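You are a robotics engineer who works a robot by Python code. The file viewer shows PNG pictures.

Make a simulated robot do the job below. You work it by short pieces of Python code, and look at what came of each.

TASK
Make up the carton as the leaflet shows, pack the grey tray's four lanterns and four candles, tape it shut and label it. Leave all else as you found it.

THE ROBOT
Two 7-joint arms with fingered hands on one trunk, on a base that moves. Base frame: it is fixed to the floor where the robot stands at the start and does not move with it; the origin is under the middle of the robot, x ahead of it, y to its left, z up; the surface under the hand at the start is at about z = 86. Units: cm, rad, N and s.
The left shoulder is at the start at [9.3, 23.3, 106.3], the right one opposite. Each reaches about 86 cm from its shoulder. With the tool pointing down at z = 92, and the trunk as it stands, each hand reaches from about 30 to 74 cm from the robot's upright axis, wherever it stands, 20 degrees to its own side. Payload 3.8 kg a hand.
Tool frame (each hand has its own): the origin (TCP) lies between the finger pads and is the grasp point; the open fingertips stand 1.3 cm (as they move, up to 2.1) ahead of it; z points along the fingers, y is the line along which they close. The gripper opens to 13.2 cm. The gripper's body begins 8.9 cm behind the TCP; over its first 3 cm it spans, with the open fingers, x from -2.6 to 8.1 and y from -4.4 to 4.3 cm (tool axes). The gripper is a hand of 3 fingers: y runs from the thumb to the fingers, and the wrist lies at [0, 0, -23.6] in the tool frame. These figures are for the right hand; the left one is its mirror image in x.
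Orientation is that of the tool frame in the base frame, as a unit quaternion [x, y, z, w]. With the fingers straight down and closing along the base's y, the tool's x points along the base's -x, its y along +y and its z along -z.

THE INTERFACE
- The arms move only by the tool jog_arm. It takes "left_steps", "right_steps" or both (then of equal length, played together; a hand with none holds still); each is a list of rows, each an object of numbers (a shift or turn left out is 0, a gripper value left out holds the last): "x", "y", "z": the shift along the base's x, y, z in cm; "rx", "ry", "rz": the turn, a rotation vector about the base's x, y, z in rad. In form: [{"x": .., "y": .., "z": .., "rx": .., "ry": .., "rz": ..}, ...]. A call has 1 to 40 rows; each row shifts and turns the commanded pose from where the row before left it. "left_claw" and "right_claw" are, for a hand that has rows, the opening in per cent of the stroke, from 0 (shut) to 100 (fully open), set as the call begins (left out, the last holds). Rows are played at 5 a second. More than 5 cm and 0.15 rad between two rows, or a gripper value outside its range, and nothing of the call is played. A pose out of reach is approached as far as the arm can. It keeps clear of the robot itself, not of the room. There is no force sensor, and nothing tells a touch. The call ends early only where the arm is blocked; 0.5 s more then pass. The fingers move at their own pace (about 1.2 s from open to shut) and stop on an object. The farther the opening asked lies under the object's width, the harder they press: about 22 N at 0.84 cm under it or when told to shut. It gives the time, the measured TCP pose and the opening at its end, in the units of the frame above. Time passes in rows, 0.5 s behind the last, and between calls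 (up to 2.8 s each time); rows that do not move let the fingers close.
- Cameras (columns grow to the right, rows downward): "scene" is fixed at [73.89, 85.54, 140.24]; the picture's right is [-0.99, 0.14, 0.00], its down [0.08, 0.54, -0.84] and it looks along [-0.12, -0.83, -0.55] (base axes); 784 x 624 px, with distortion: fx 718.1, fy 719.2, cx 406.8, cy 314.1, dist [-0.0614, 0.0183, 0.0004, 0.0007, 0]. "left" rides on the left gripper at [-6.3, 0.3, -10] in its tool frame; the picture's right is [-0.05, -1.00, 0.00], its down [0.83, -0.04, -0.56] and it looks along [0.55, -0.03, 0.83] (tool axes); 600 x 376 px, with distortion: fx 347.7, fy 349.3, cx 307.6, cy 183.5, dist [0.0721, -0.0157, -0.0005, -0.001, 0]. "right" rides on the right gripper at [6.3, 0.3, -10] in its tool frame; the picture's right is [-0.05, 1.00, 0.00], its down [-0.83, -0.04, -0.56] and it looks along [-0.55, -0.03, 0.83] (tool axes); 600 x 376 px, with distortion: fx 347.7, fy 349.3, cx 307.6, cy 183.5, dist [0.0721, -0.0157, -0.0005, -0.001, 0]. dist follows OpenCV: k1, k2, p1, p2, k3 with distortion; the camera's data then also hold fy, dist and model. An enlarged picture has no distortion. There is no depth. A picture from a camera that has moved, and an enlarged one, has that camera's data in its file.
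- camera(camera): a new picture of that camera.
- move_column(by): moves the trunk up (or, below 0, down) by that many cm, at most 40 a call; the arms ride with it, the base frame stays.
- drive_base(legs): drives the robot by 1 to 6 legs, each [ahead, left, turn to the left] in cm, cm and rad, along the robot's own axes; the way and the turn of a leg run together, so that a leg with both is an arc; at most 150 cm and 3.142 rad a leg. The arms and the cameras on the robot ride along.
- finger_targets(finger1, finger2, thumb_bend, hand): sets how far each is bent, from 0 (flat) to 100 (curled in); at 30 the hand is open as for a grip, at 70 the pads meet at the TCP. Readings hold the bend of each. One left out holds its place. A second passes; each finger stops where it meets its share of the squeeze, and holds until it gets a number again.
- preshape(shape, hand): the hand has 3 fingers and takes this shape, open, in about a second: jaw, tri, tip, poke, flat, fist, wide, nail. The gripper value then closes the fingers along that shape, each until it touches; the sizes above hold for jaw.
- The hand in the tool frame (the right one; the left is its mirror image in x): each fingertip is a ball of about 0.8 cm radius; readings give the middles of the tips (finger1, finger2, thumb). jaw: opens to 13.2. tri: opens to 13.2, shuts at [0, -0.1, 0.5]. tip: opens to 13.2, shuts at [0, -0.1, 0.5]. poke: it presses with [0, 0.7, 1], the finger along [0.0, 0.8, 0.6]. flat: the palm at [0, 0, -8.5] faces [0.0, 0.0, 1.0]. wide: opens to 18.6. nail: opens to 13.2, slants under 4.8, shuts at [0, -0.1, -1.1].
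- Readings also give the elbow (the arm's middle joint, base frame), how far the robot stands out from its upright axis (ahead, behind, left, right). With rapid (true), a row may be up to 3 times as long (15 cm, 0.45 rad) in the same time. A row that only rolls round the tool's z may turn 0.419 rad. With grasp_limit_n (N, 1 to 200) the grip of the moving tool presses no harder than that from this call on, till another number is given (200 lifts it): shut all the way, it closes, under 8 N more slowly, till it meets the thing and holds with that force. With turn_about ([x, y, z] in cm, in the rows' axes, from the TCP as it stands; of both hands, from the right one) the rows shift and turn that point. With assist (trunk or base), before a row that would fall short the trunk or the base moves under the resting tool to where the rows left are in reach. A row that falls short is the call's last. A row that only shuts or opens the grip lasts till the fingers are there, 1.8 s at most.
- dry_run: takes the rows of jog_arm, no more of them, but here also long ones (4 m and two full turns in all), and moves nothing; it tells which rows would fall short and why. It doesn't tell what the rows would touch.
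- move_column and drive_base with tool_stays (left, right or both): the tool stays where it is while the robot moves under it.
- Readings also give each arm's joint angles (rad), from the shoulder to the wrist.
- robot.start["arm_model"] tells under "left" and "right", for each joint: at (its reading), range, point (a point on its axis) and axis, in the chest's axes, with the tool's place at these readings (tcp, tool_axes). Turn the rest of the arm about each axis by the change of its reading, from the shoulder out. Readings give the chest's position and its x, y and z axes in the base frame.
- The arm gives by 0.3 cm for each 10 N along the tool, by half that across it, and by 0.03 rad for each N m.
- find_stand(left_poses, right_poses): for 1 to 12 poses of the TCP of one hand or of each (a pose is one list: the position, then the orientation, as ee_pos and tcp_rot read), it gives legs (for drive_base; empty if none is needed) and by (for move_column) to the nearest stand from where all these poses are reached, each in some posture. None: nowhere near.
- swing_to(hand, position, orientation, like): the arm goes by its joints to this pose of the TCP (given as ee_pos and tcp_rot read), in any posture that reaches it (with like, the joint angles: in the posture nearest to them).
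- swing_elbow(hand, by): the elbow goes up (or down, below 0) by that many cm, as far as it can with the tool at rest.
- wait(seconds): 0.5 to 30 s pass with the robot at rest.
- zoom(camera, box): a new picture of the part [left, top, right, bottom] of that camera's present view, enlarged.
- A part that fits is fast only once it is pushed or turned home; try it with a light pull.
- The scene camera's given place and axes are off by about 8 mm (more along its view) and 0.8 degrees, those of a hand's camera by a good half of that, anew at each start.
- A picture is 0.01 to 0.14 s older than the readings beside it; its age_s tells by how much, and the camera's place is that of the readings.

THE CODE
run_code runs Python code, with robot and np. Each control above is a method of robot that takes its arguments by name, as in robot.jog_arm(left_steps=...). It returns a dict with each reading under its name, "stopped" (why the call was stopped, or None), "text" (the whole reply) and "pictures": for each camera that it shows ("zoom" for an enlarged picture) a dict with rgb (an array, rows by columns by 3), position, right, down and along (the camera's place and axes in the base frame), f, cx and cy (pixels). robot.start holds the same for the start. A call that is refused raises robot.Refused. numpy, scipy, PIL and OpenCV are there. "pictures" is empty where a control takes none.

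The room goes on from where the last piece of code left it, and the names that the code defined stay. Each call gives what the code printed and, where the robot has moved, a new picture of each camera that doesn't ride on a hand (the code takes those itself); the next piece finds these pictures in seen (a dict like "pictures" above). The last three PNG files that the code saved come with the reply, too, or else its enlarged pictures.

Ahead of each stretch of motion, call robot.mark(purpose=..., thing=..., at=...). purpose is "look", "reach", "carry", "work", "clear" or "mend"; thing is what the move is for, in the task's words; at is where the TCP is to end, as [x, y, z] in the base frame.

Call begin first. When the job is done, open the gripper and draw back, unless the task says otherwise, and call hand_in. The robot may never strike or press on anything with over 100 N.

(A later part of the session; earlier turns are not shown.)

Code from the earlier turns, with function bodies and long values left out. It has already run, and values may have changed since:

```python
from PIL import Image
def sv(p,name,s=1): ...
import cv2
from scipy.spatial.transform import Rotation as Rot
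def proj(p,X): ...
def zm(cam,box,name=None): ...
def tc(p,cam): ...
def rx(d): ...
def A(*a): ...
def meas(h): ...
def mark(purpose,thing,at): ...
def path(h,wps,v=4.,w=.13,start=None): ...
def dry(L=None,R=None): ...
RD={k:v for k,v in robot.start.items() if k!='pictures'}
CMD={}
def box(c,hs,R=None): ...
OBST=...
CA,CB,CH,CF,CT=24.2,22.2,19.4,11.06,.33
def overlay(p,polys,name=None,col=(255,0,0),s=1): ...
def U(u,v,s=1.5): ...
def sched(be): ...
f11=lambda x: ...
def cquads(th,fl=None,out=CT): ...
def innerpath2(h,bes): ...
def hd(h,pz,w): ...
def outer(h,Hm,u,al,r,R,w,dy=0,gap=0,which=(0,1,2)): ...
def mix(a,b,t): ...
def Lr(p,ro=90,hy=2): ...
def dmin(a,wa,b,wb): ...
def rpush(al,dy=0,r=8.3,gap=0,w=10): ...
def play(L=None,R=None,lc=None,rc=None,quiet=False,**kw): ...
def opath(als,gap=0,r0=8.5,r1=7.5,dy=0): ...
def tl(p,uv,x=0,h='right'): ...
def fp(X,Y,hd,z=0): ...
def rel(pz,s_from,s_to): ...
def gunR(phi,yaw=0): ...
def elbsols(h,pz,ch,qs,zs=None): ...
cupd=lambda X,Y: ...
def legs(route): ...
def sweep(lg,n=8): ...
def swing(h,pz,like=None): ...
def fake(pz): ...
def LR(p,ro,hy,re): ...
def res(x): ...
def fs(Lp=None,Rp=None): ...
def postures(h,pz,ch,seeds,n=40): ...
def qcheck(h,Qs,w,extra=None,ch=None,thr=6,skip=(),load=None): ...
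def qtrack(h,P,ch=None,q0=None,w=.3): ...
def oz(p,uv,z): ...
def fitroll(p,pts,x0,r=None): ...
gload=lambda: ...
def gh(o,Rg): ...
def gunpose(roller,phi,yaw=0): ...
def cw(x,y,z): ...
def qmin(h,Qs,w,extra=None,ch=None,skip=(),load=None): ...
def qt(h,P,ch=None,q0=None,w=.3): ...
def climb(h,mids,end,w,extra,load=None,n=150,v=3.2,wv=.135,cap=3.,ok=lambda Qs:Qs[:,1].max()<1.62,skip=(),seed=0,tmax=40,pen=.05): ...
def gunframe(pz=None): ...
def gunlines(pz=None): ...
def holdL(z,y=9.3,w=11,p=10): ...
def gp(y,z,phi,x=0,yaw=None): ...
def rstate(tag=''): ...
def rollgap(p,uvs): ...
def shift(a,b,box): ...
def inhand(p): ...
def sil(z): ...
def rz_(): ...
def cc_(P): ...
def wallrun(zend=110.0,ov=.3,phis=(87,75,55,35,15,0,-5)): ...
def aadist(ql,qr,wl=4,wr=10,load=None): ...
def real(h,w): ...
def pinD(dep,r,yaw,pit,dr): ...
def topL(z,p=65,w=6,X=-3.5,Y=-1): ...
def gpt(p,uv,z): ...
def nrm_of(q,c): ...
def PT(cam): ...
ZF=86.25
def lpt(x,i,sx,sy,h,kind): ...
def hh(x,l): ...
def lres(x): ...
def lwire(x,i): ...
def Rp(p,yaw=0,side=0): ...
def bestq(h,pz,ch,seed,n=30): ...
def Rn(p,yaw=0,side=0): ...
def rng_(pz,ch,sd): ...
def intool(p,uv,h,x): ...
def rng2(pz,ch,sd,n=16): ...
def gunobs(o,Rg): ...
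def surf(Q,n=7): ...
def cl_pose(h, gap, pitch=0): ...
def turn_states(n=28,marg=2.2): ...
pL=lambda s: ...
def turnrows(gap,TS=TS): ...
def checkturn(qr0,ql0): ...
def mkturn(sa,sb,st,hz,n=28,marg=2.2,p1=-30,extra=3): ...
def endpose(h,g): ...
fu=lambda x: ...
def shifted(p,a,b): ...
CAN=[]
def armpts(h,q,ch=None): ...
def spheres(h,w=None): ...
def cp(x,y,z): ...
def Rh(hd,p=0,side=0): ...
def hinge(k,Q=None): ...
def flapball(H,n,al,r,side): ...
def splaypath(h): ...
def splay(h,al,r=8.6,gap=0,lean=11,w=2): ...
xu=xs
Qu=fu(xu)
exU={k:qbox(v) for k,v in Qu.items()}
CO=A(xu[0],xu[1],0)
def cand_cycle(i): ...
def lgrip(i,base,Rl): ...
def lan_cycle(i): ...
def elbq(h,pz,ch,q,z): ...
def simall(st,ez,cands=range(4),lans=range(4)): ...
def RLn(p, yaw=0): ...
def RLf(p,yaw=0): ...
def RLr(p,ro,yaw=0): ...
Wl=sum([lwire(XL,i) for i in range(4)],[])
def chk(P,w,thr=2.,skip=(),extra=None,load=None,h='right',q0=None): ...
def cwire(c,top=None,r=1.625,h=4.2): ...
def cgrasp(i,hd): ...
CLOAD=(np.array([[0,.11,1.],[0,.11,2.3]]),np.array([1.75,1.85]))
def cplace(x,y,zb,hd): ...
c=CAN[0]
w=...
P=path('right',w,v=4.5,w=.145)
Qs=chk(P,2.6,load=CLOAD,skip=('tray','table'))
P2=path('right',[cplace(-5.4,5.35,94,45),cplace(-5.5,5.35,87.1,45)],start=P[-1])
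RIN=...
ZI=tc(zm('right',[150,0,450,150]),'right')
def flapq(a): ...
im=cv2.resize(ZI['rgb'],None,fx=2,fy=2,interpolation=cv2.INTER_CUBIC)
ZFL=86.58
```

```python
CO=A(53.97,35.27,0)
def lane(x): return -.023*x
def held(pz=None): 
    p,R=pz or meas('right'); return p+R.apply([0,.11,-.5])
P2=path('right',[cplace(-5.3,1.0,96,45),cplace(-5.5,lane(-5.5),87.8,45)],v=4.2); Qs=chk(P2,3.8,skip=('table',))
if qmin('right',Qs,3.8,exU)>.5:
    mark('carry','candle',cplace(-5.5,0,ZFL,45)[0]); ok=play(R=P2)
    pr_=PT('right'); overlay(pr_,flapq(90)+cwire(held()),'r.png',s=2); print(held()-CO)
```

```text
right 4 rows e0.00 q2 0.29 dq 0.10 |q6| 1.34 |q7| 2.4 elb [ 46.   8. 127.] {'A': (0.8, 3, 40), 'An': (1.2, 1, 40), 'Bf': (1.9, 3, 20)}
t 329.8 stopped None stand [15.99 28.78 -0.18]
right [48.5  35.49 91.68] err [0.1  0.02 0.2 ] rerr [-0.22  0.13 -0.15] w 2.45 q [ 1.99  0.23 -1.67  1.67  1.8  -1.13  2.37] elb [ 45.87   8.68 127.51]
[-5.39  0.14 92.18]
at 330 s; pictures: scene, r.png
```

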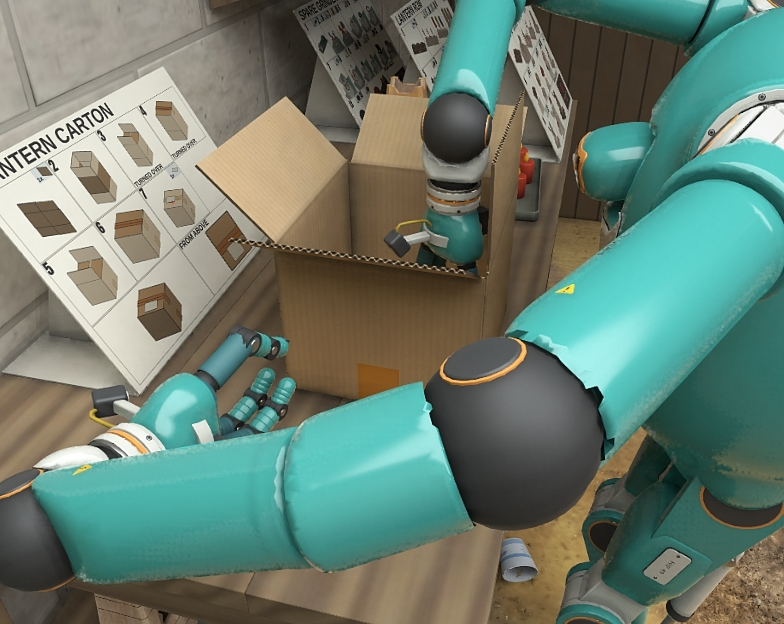

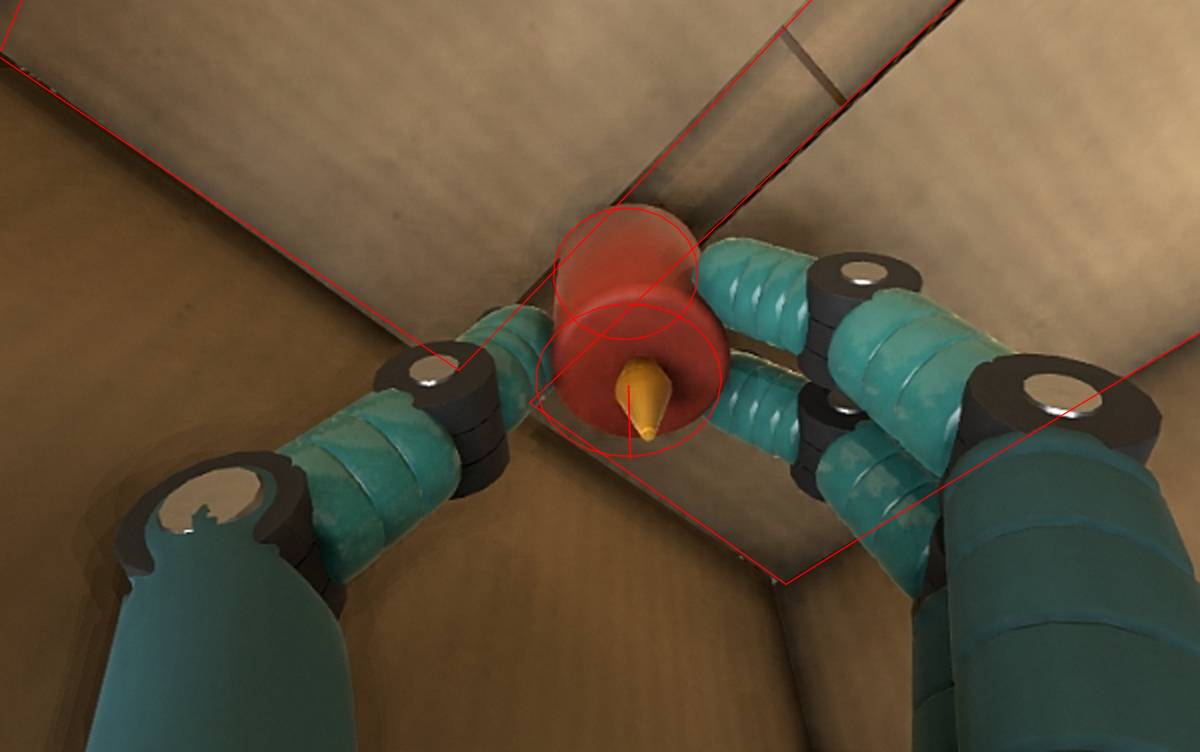

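```python
p,R=CMD['right']; zb=held()[2]-4.2
dn=(p+A(0,0,ZFL-zb-.05),R)
ok=play(R=[(p+A(0,0,-.9),R),dn])
mark('clear','candle',p+A(0,0,8))
ok=play(R=[dn],rc=4.2/13.2*100,quiet=True)
up=path('right',[(dn[0]+A(.1,0,4),R),(dn[0]+A(.8,-.3,9),R)],v=4.5); chk(up,4.2)
ok=play(R=up)
pr_=PT('right'); overlay(pr_,flapq(90)+cwire(cp(-5.4,.14,ZFL+4.1)),'r.png',s=2)
```

```text
t 330.4 stopped None stand [15.99 28.78 -0.18]
right [48.45 35.55 90.38] err [0.06 0.07 0.35] rerr [-0.16  0.03 -0.15] w 2.42 q [ 1.97  0.21 -1.69  1.67  1.78 -1.11  2.37] elb [ 46.19   8.59 126.43]
right 3 rows e0.00 q2 0.31 dq 0.06 |q6| 1.25 |q7| 2.4 elb [ 45.   7. 131.] {'A': (0.8, 0, 40), 'An': (1.5, 0, 53)}
t 332.7 stopped None stand [15.98 28.77 -0.18]
right [49.23 35.   99.37] err [ 0.03 -0.18  0.34] rerr [-0.16  0.03 -0.15] w 4.16 q [ 2.08  0.32 -1.57  1.67  1.93 -1.25  2.3 ] elb [ 44.85   6.76 131.25]
at 333 s; pictures: scene, r.png
```

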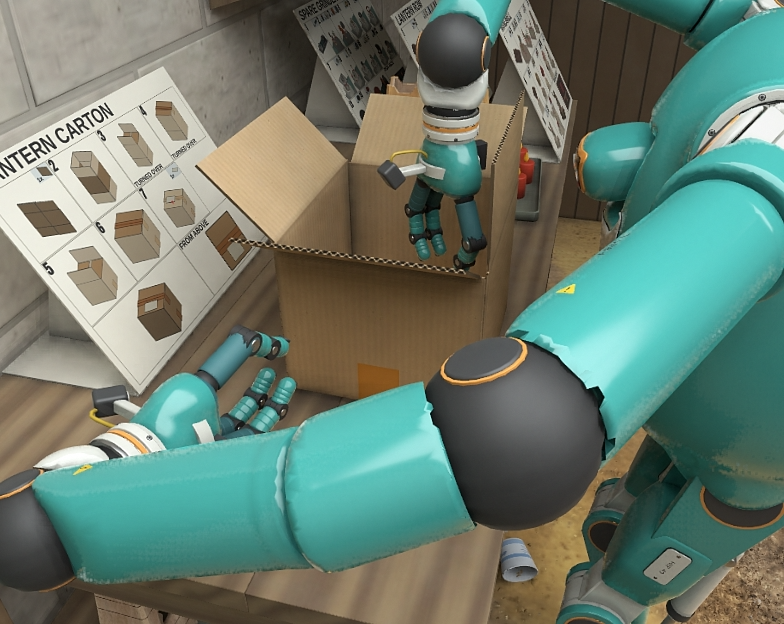

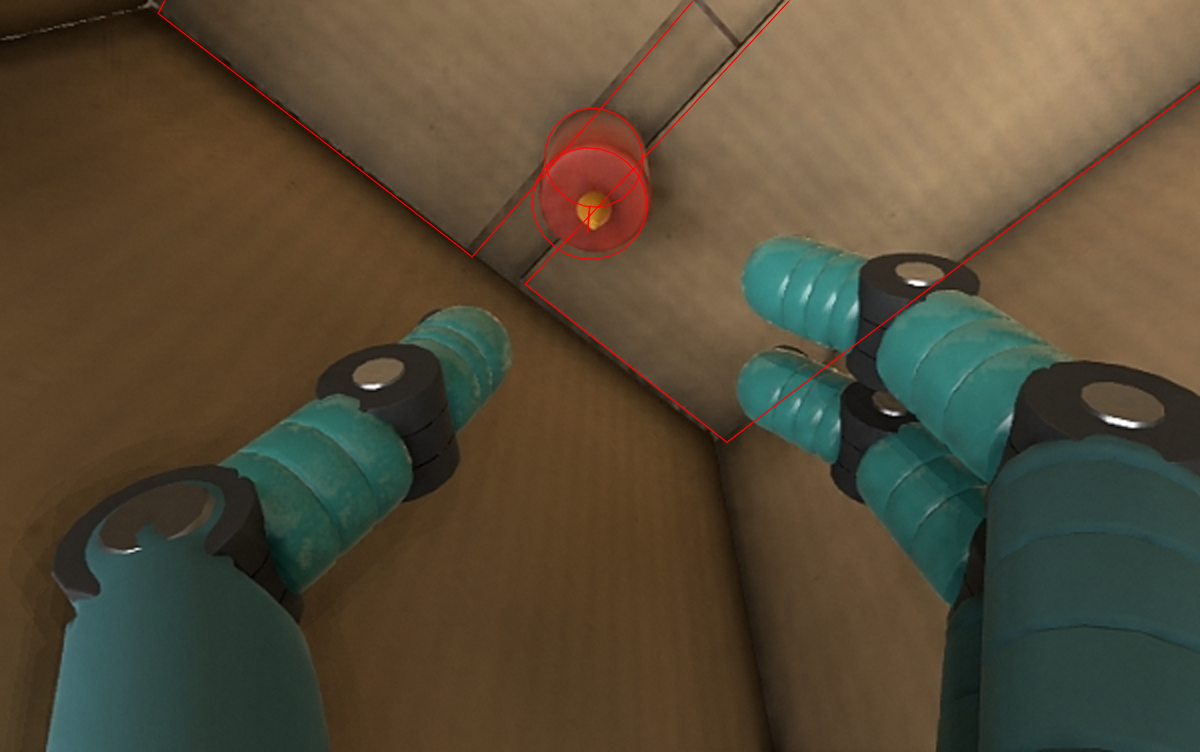

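```python
OBST['K0']=box(cp(-5.35,.1,ZFL+2.1),A(1.45,1.45,2.1),Rot.identity())
HD_=163
def fetch_candle(i,hd0):
    c=CAN[i]; g=cgrasp(i,HD_); f=lambda t:hd0+(HD_-hd0)*t; p=CMD['right'][0]
    w=[(A(max(p[0],50.5)*.5+26,31,109),rx(4)*Rh(f(.15))),(A(51,22,114.5),rx(12)*Rh(f(.35))),(A(49,11,115.5),rx(13)*Rh(f(.6))),(A(46,c[1]*.45,108),rx(5)*Rh(f(.9))),(g[0]+A(-.4,.6,7.5),g[1]),(g[0]+A(0,0,3.2),g[1]),g]
    return path('right',w,v=4.6,w=.145),g
P,g=fetch_candle(1,45); Qs=chk(P,4.6,skip=('tray',)); dry(R=P)
if qmin('right',Qs[:-1],4.6,exU,skip=('C1',))>.5:
    mark('reach','candle',g[0]); ok=play(R=P,rc=4.7/13.2*100)
    pr_=PT('right'); overlay(pr_,sum([cwire(c,r=1.57) for c in CAN[1:]],[]),'r.png',s=1.5)
```

```text
right 20 rows e0.00 q2 1.66 dq 0.21 |q6| 1.62 |q7| 2.2 elb [ 20. -27. 123.] {'C1': (0.4, 19, 28), 'C2': (0.6, 19, 38), 'An': (1.6, 4, 40)}
every row is in reach
right fingertips at the last pose, as now bent (base frame): [[37.9, -26.6, 89.5], [39.8, -28.1, 89.5], [35.1, -32.0, 89.6]]
t 337.2 stopped None stand [15.98 28.77 -0.18]
right [ 45.25 -13.4   89.77] err [-0.25  0.07 -0.13] rerr [-0.01  0.11 -0.15] w 4.62 q [ 1.15  1.59 -1.25  2.08  1.56 -1.26 -0.68] elb [ 20.25 -26.87 122.77]
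at 337 s; pictures: scene, r.png
```

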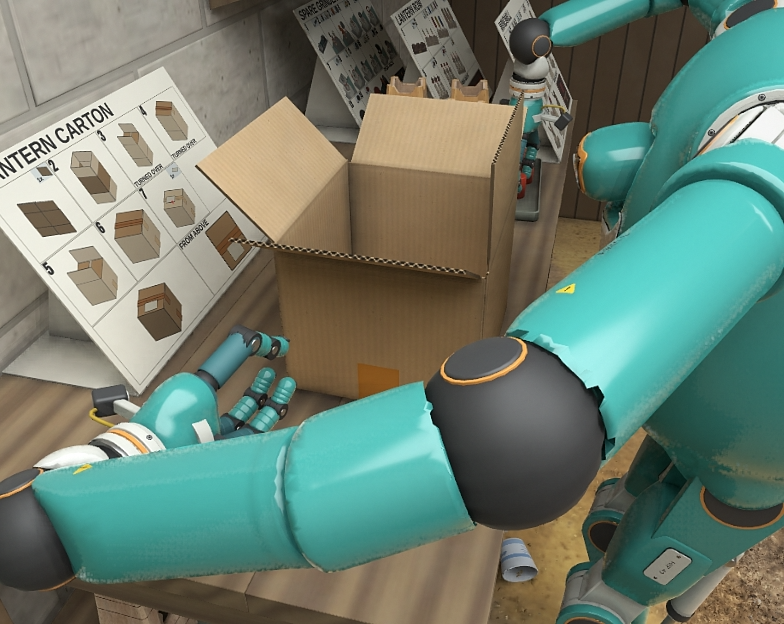

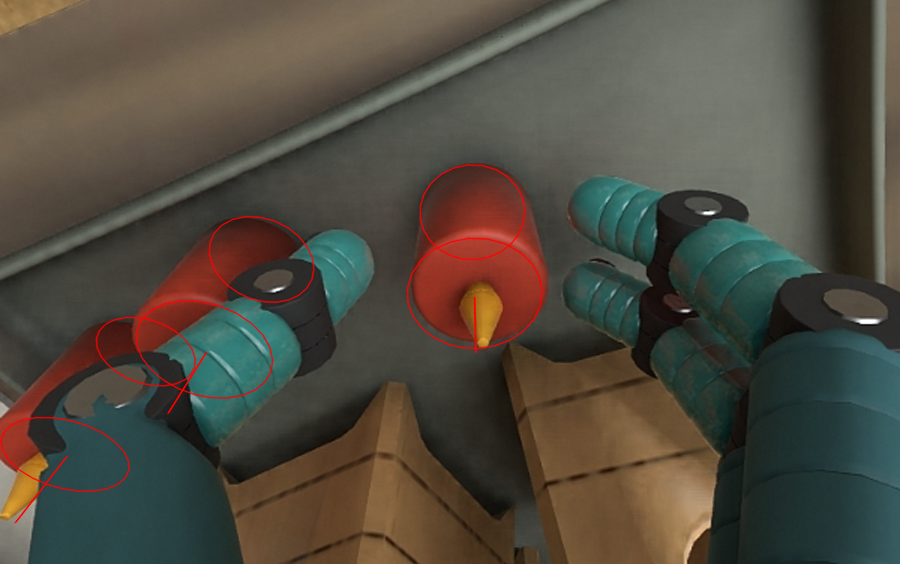

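```python
KX=[-5.4,-1.8,1.8,5.4]
def carry_candle(i):
    c=CAN[i]; x=KX[i]; R=Rh(HD_)
    ok=play(R=[CMD['right']],rc=0,grasp_limit_n=12,quiet=True); print('w',RD['right_width']); z0=meas('right')[0][2]
    if not 2.1<RD['right_width']<3: return None
    OBST.pop('C%d'%i,None)
    w=[(A(c[0]-.4,c[1]+.3,95.5),R),(A(46,c[1]*.45,109),rx(5)*R),(A(49.5,10,117.8),rx(13)*R),(A(53+x*.3,23,116.5),rx(13)*R),(cp(x*.8+.9,-2.5,107),rx(4)*R),cplace(x+.1,lane(x),93.5,HD_),cplace(x,lane(x),87.7,HD_)]
    P=path('right',w,v=4.6,w=.145); Qs=chk(P,2.6,load=CLOAD,skip=('tray','table','Bf','Cf','Af','Df')); dry(R=P)
    if qmin('right',Qs[1:-1],2.6,exU,load=CLOAD,skip=('K0','K1','K2'))>.5:
        mark('carry','candle',cplace(x,0,ZFL,HD_)[0]); ok=play(R=P)
        p=PT('right'); overlay(p,flapq(90)+cwire(held()+A(0,0,-(z0+.5-90.2)),r=1.57,h=3.95),'r.png',s=2); print(held()-CO,'z0',z0)
    return z0
z0=carry_candle(1)
```

```text
w 2.32
right 22 rows e0.00 q2 1.65 dq 0.13 |q6| 1.67 |q7| 0.7 elb [ 47.   7. 122.] {'K0': (0.3, 21, 60), 'A': (1.6, 21, 55), 'An': (1.6, 19, 55)}
every row is in reach
right fingertips at the last pose, as now bent (base frame): [[61.7, 15.2, 90.9], [63.7, 13.8, 91.0], [60.1, 11.2, 91.0]]
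t 343.6 stopped None stand [15.98 28.77 -0.18]
right [52.18 35.27 91.55] err [0.04 0.06 0.17] rerr [-0.12  0.11 -0.15] w 2.39 q [ 1.8   0.22 -1.5   1.54  1.66 -1.34  0.21] elb [ 47.02   6.87 121.88]
[-1.76  0.11 92.05] z0 89.77
at 344 s; pictures: scene, r.png
```

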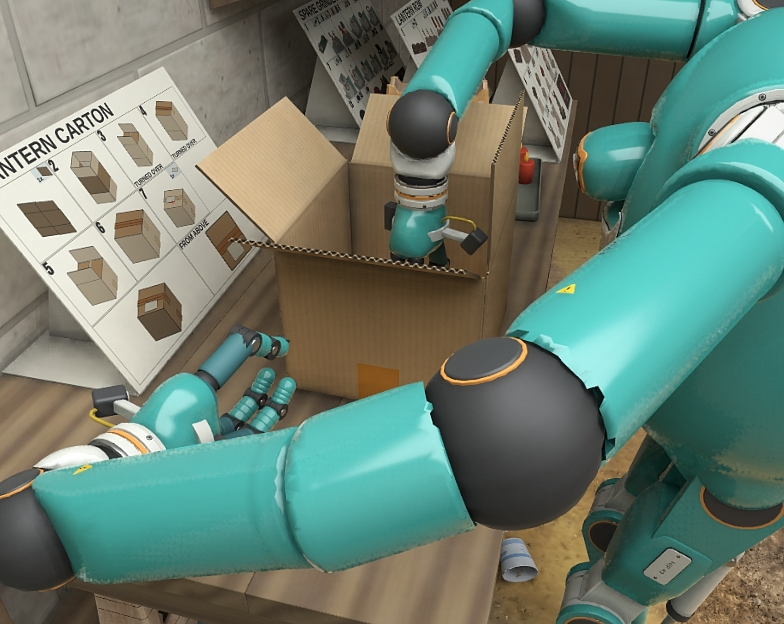

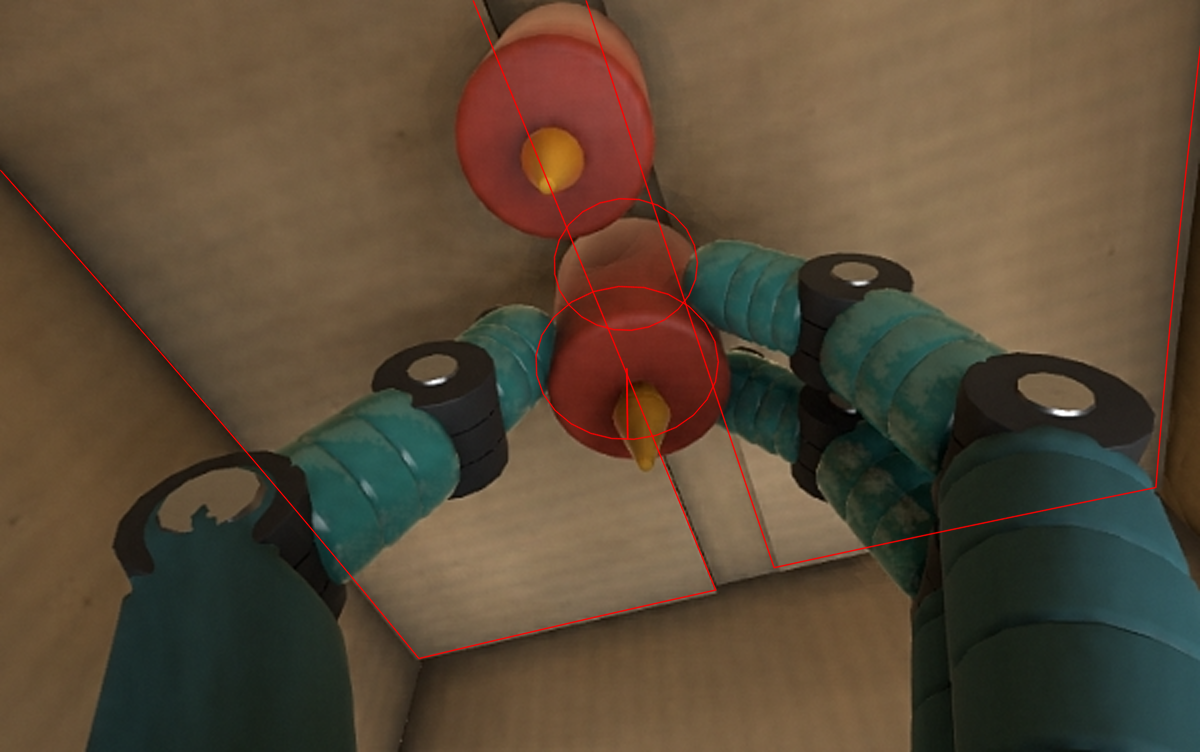

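```python
def set_candle(i,z0,dy=0,dx=0):
    p,R=CMD['right']; zb=meas('right')[0][2]-(z0-ZF); dn=(p+A(dx,dy,ZFL-zb-.03),R)
    ok=play(R=[(p+A(dx,dy,-.9),R),dn])
    mark('clear','candle',p+A(0,0,8))
    ok=play(R=[dn],rc=4.2/13.2*100,quiet=True)
    up=path('right',[(dn[0]+A(0,0,4),R),(dn[0]+A(.4 if i<2 else -.5,-.3,8.5),R)],v=4.6)
    ok=play(R=up,quiet=True)
    p_=PT('right'); overlay(p_,flapq(90)+sum([cwire(cp(KX[j],lane(KX[j]),ZFL+3.95),r=1.57,h=3.95) for j in range(i+1)],[]),'r.png',s=2)
    OBST['K%d'%i]=box(cp(KX[i],lane(KX[i]),ZFL+2.),A(1.45,1.45,2.),Rot.identity()); return p_
KP1=set_candle(1,z0)
```

```text
t 344.2 stopped None stand [15.99 28.78 -0.18]
right [52.08 35.14 90.11] err [-0.06 -0.06  0.21] rerr [-0.23  0.1  -0.29] w 2.39 q [ 1.78  0.22 -1.52  1.54  1.63 -1.32  0.21] elb [ 46.79   6.71 120.95]
at 346 s; pictures: scene, r.png
```

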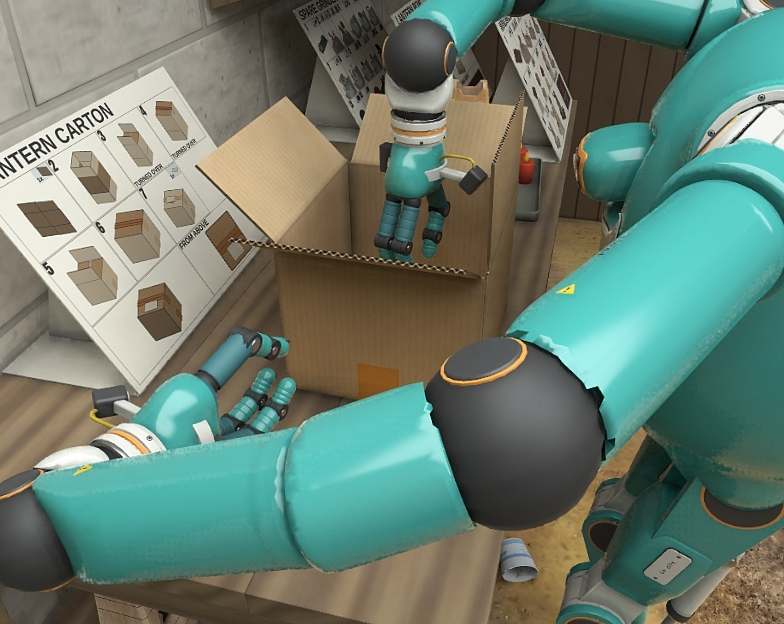

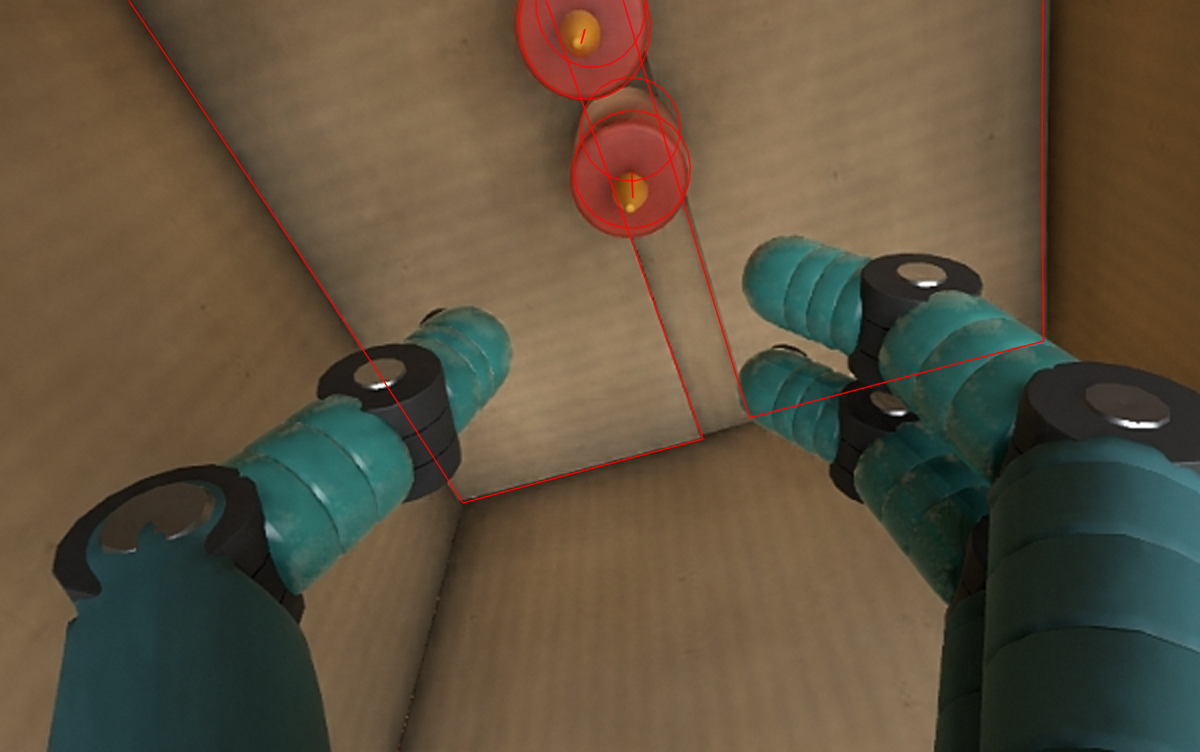

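```python
KX=[-5.4,-1.55,2.1,5.8]
CAN[2]=CAN[2]+A(0,-.08,0); CAN[3]=CAN[3]+A(0,-.1,0)
P,g=fetch_candle(2,HD_); Qs=chk(P,4.6,skip=('tray',)); dry(R=P)
if qmin('right',Qs[:-1],4.6,exU,skip=('C2',))>.5:
    mark('reach','candle',g[0]); ok=play(R=P,rc=4.7/13.2*100)
    pr_=PT('right'); overlay(pr_,sum([cwire(c-A(0,0,.25),r=1.57,h=3.95) for c in CAN[2:]],[]),'a.png',s=1.5)
    print(meas('right')[1].inv().apply(CAN[2]-meas('right')[0]))
```

```text
right 20 rows e0.00 q2 1.77 dq 0.12 |q6| 1.62 |q7| 0.9 elb [ 18. -27. 124.] {'C2': (0.3, 19, 28), 'C3': (0.8, 19, 37), 'An': (1.5, 1, 55)}
every row is in reach
right fingertips at the last pose, as now bent (base frame): [[34.6, -32.7, 89.5], [36.5, -34.2, 89.4], [31.8, -38.0, 89.6]]
t 350.8 stopped None stand [15.98 28.77 -0.18]
right [ 44.74 -20.42  90.05] err [ 0.   -0.16  0.15] rerr [-0.01  0.23 -0.04] w 4.71 q [ 1.15  1.69 -1.29  1.94  1.65 -1.21 -0.93] elb [ 17.59 -26.97 124.29]
[ 0.05  0.26 -0.43]
at 351 s; pictures: scene, a.png
```

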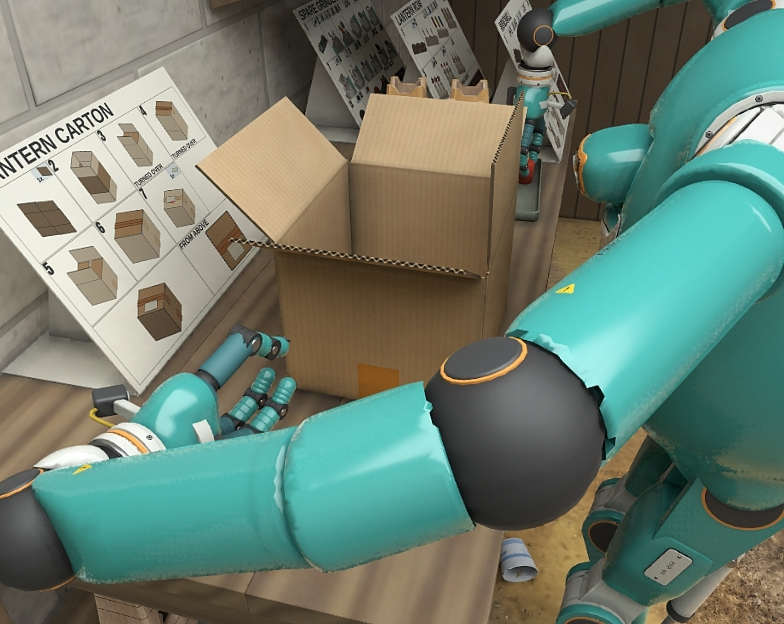

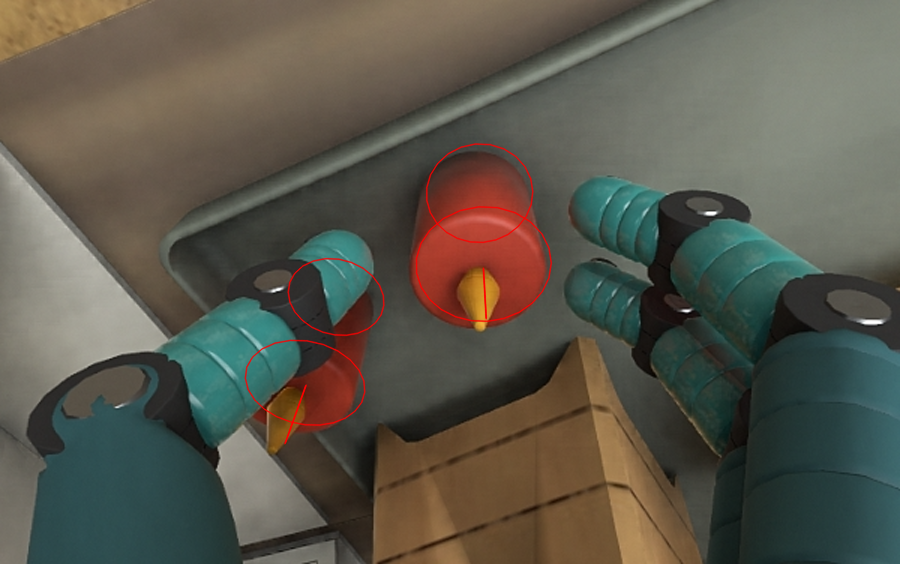

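```python
CAN[3]=CAN[3]+A(.08,-.35,0); OBST['C3']=box(A(CAN[3][0],CAN[3][1],88.35),A(1.45,1.45,2.1),Rot.identity())
_cc=carry_candle
def carry_candle(i,dz=0):
    c=CAN[i]; x=KX[i]; R=Rh(HD_); g=(CMD['right'][0]+A(0,0,dz),CMD['right'][1])
    ok=play(R=[g]*(5 if dz else 1),rc=0,grasp_limit_n=12,quiet=True); print('w',RD['right_width']); z0=meas('right')[0][2]
    if not 2.1<RD['right_width']<3: return None
    OBST.pop('C%d'%i,None)
    w=[(A(c[0]-.4,c[1]+.3,95.5),R),(A(46,c[1]*.45,109),rx(5)*R),(A(49.5,10,117.8),rx(13)*R),(A(53+x*.3,23,116.5),rx(13)*R),(cp(x*.8+.9,-2.5,107),rx(4)*R),cplace(x+.1,lane(x),93.5,HD_),cplace(x,lane(x),87.7,HD_)]
    P=path('right',w,v=4.6,w=.145); Qs=chk(P,2.6,load=CLOAD,skip=('tray','table','Bf','Cf','Af','Df')); dry(R=P)
    if qmin('right',Qs[1:-1],2.6,exU,load=CLOAD,skip=('K0','K1','K2'))>.5:
        mark('carry','candle',cplace(x,0,ZFL,HD_)[0]); ok=play(R=P)
        p=PT('right'); overlay(p,flapq(90)+cwire(held()+A(0,0,-(z0+.5-90.2)),r=1.57,h=3.95),'r.png',s=2); print(held()-CO,'z0',z0,'lane',lane(x))
    return z0
z0=carry_candle(2,-.25)
```

```text
w 2.59
right 23 rows e0.00 q2 1.76 dq 0.13 |q6| 1.67 |q7| 0.9 elb [ 47.   7. 122.] {'K1': (0.6, 22, 60)}
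every row is in reach
right fingertips at the last pose, as now bent (base frame): [[65.4, 13.7, 91.0], [67.2, 12.1, 91.0], [63.7, 9.7, 91.1]]
t 357.4 stopped None stand [15.99 28.78 -0.18]
right [56.17 35.21 91.52] err [0.13 0.09 0.14] rerr [-0.23 -0.01 -0.04] w 2.5 q [ 1.79  0.19 -1.49  1.37  1.67 -1.36  0.07] elb [ 46.72   7.66 121.17]
[ 2.23  0.04 92.02] z0 89.74 lane -0.0483
at 357 s; pictures: scene, r.png
```

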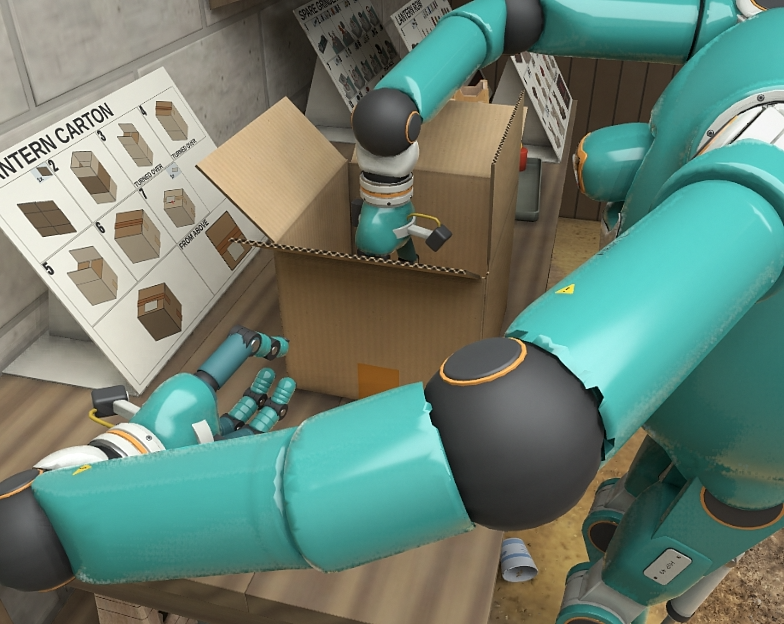

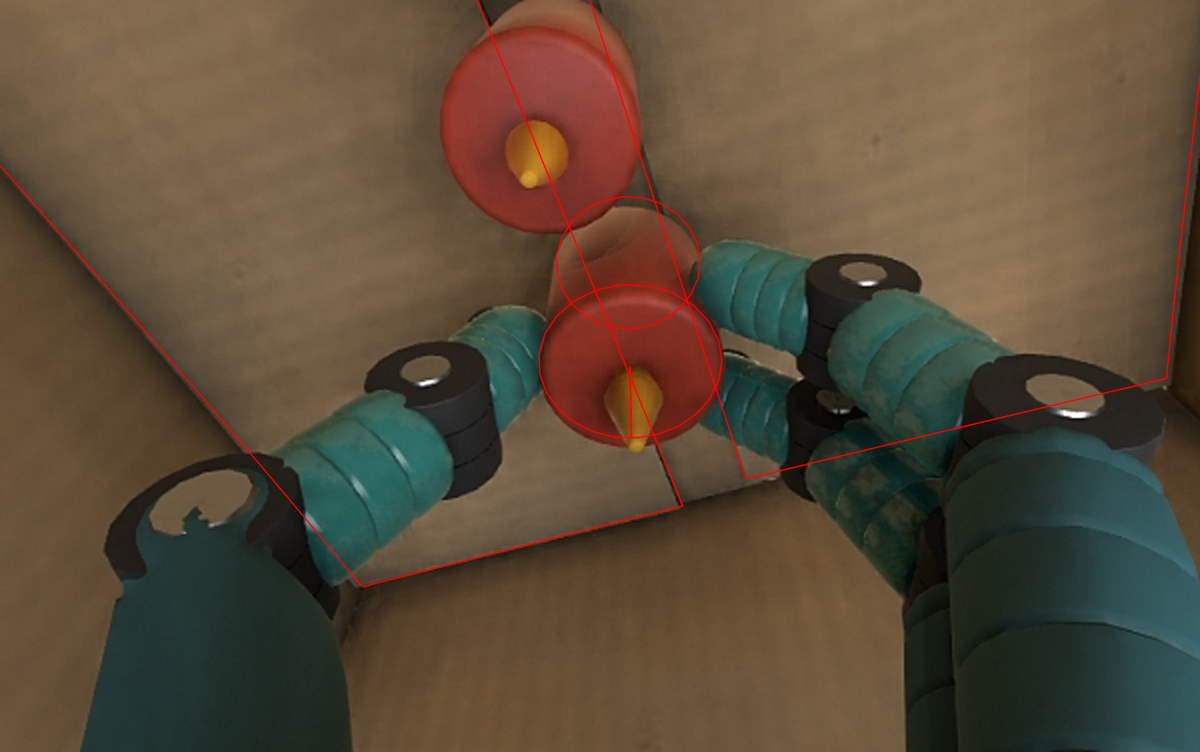

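```python
KP2=set_candle(2,z0)
import shutil; shutil.copy('r.png','b.png')
P,g=fetch_candle(3,HD_); P[-1]=g=(g[0]+A(0,0,-.15),g[1]); Qs=chk(P,4.6,skip=('tray',)); dry(R=P)
if qmin('right',Qs[:-1],4.6,exU,skip=('C3',))>.5:
    mark('reach','candle',g[0]); ok=play(R=P,rc=4.7/13.2*100)
    pr_=PT('right'); overlay(pr_,sum([cwire(c-A(0,0,.25),r=1.57,h=3.95) for c in CAN[3:]],[])+Wl,'a.png',s=1.5)
    print(meas('right')[1].inv().apply(CAN[3]-meas('right')[0]))
```

```text
t 358.0 stopped None stand [15.99 28.78 -0.18]
right [55.88 35.22 90.07] err [-0.16  0.1   0.17] rerr [-0.12  0.11 -0.04] w 2.5 q [ 1.77  0.18 -1.51  1.38  1.64 -1.34  0.08] elb [ 46.6    7.58 120.14]
right 21 rows e0.00 q2 1.74 dq 0.12 |q6| 1.63 |q7| 1.2 elb [ 19. -27. 124.] {'leaf2': (0.9, 19, 40), 'NR': (1.8, 20, 32), 'C3': (0.4, 20, 28)}
every row is in reach
right fingertips at the last pose, as now bent (base frame): [[34.2, -39.0, 89.3], [36.0, -40.5, 89.3], [31.4, -44.3, 89.4]]
t 364.9 stopped None stand [15.98 28.77 -0.18]
right [ 46.77 -26.29  90.03] err [0.09 0.02 0.28] rerr [ 0.    0.   -0.15] w 4.76 q [ 1.13  1.64 -1.29  1.69  1.71 -1.23 -1.15] elb [ 18.46 -27.08 123.18]
[ 0.08  0.07 -0.48]
at 365 s; pictures: scene, r.png, b.png, a.png
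```

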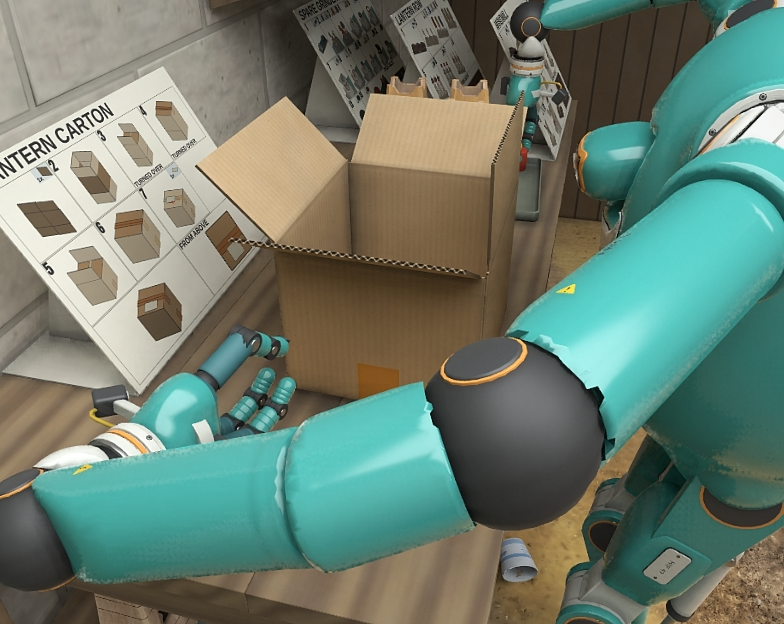

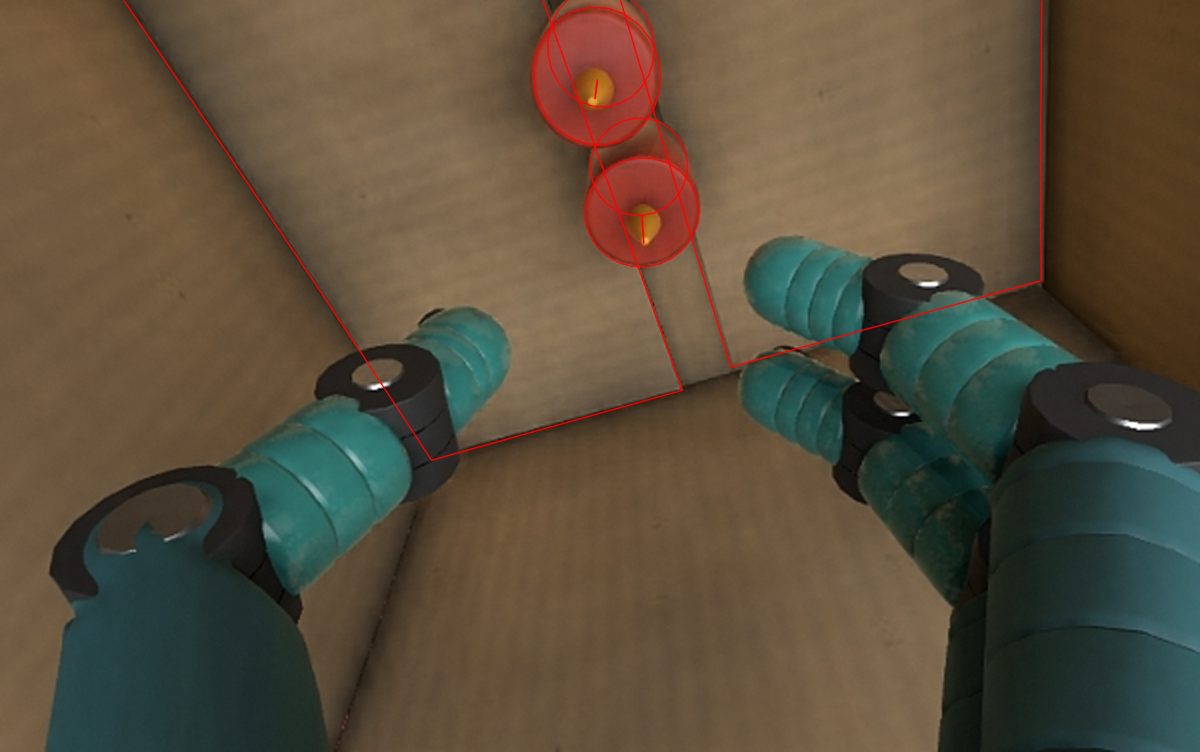

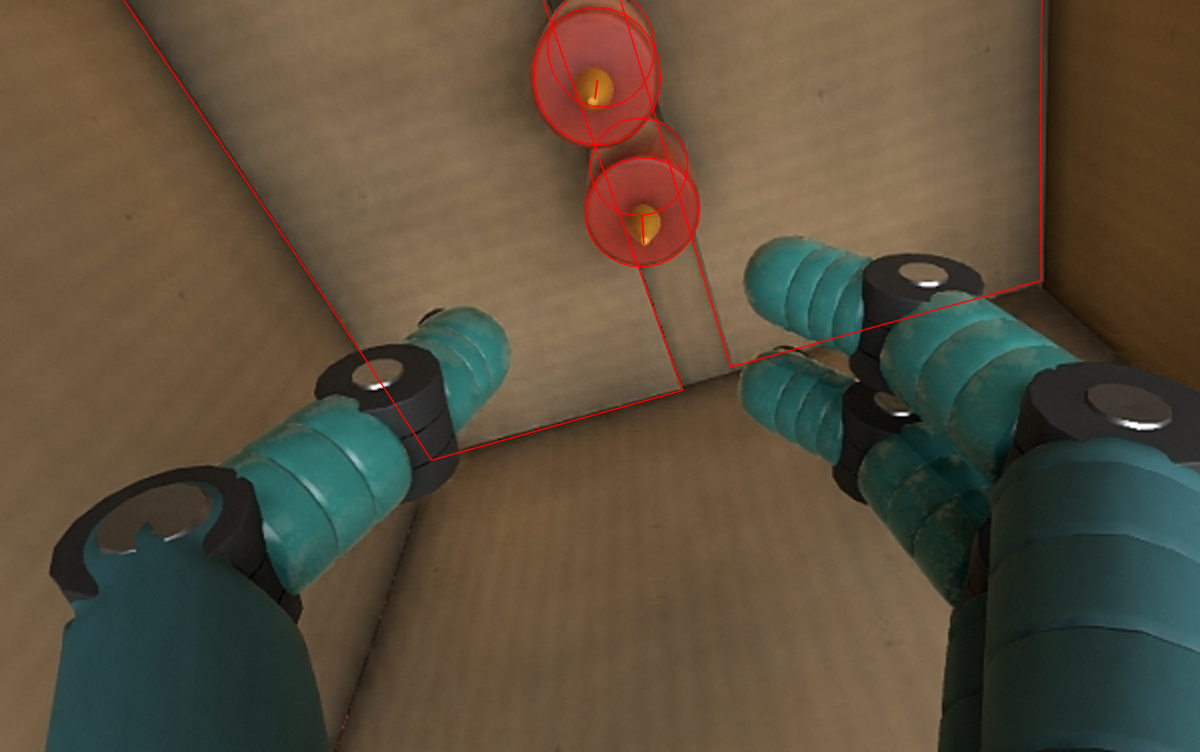

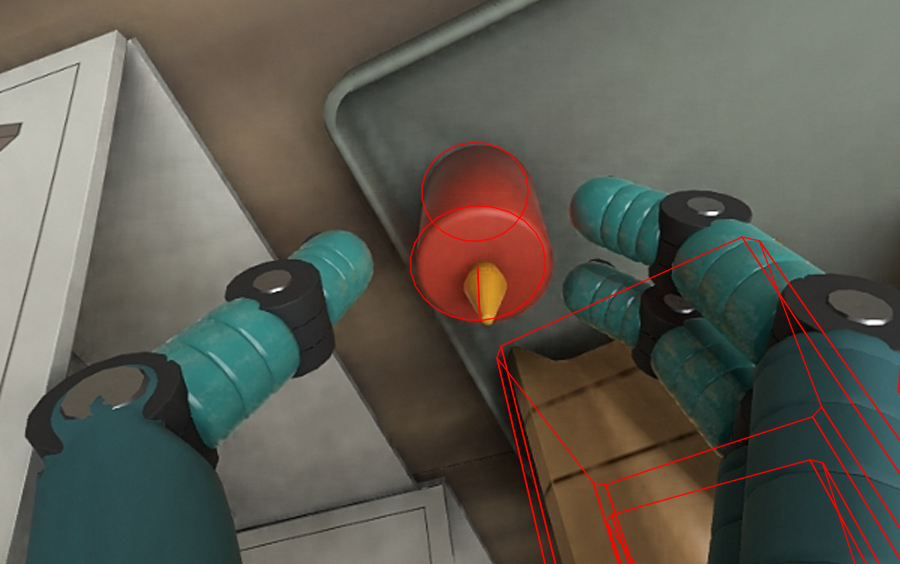

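```python
RC4=pr_
z0=carry_candle(3,-.2)
```

```text
w 2.45
right 26 rows e0.00 q2 1.73 dq 0.12 |q6| 1.67 |q7| 1.1 elb [ 46.   9. 121.] {'leaf2': (1.4, 0, 40), 'NR': (1.9, 2, 32), 'K2': (0.4, 25, 60), 'D': (1.7, 24, 57), 'Dn': (1.6, 24, 57)}
every row is in reach
right fingertips at the last pose, as now bent (base frame): [[68.9, 12.4, 91.0], [70.7, 10.7, 91.0], [67.2, 8.4, 91.1]]
t 372.1 stopped None stand [15.99 28.78 -0.18]
right [59.76 34.79 91.44] err [ 0.02 -0.24  0.06] rerr [-0.23  0.1  -0.15] w 2.4 q [ 1.77  0.15 -1.48  1.19  1.67 -1.39 -0.07] elb [ 46.56   8.72 120.42]
[ 5.82 -0.37 91.94] z0 89.82 lane -0.1334
at 372 s; pictures: scene, r.png
```

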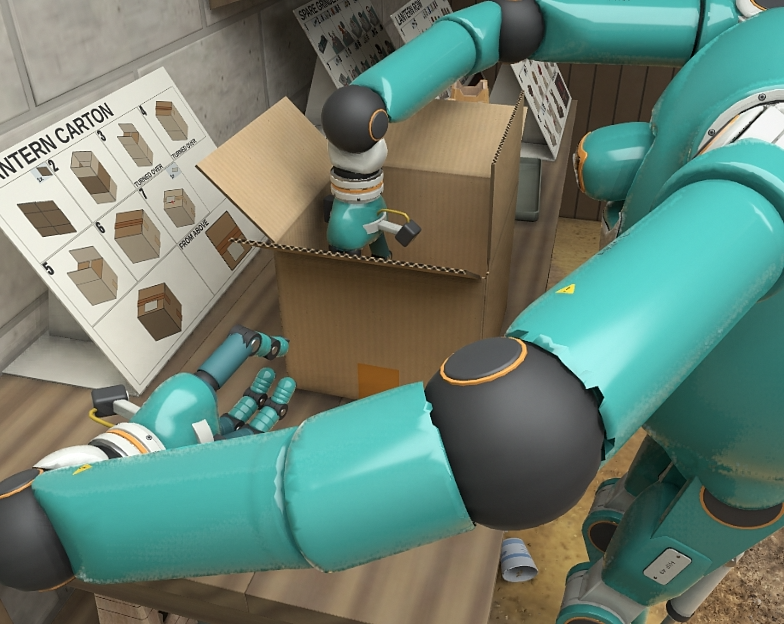

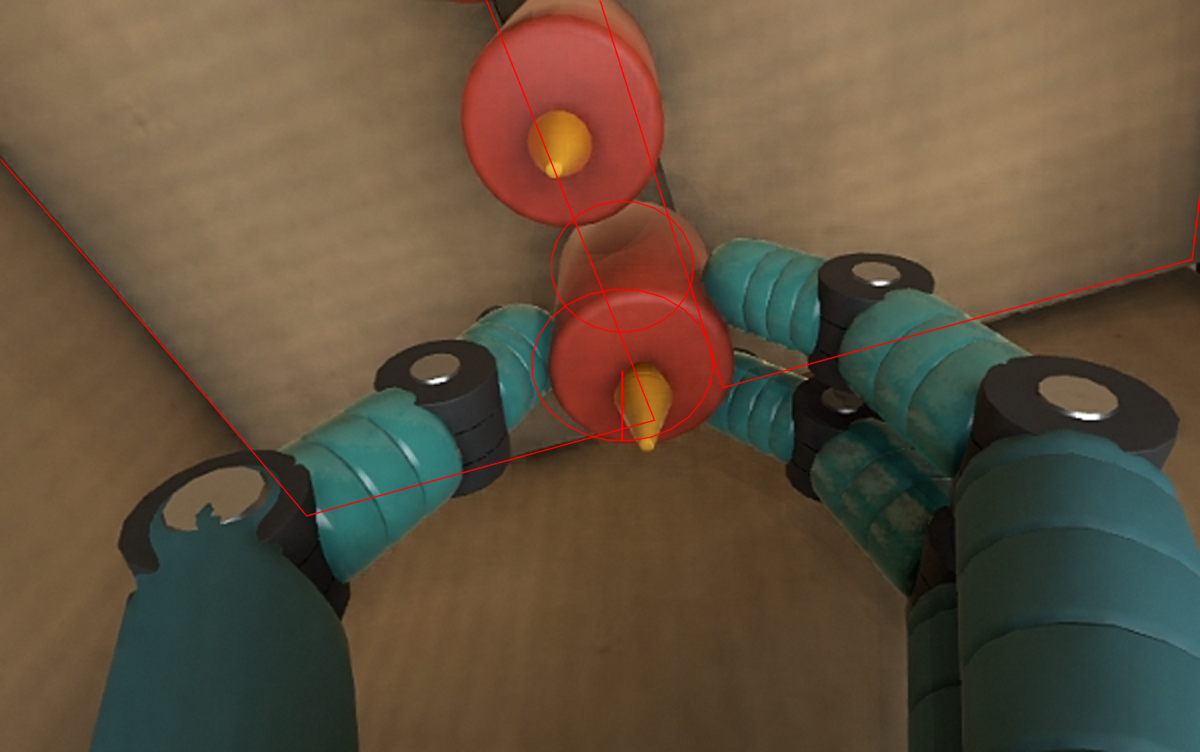

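```python
KP3=set_candle(3,z0,dy=-.03)
```

```text
t 372.7 stopped None stand [15.99 28.78 -0.18]
right [59.76 35.08 90.17] err [0.02 0.08 0.11] rerr [-0.12  0.11 -0.15] w 2.39 q [ 1.75  0.14 -1.49  1.19  1.66 -1.38 -0.07] elb [ 46.57   8.63 119.41]
at 375 s; pictures: scene, r.png
```

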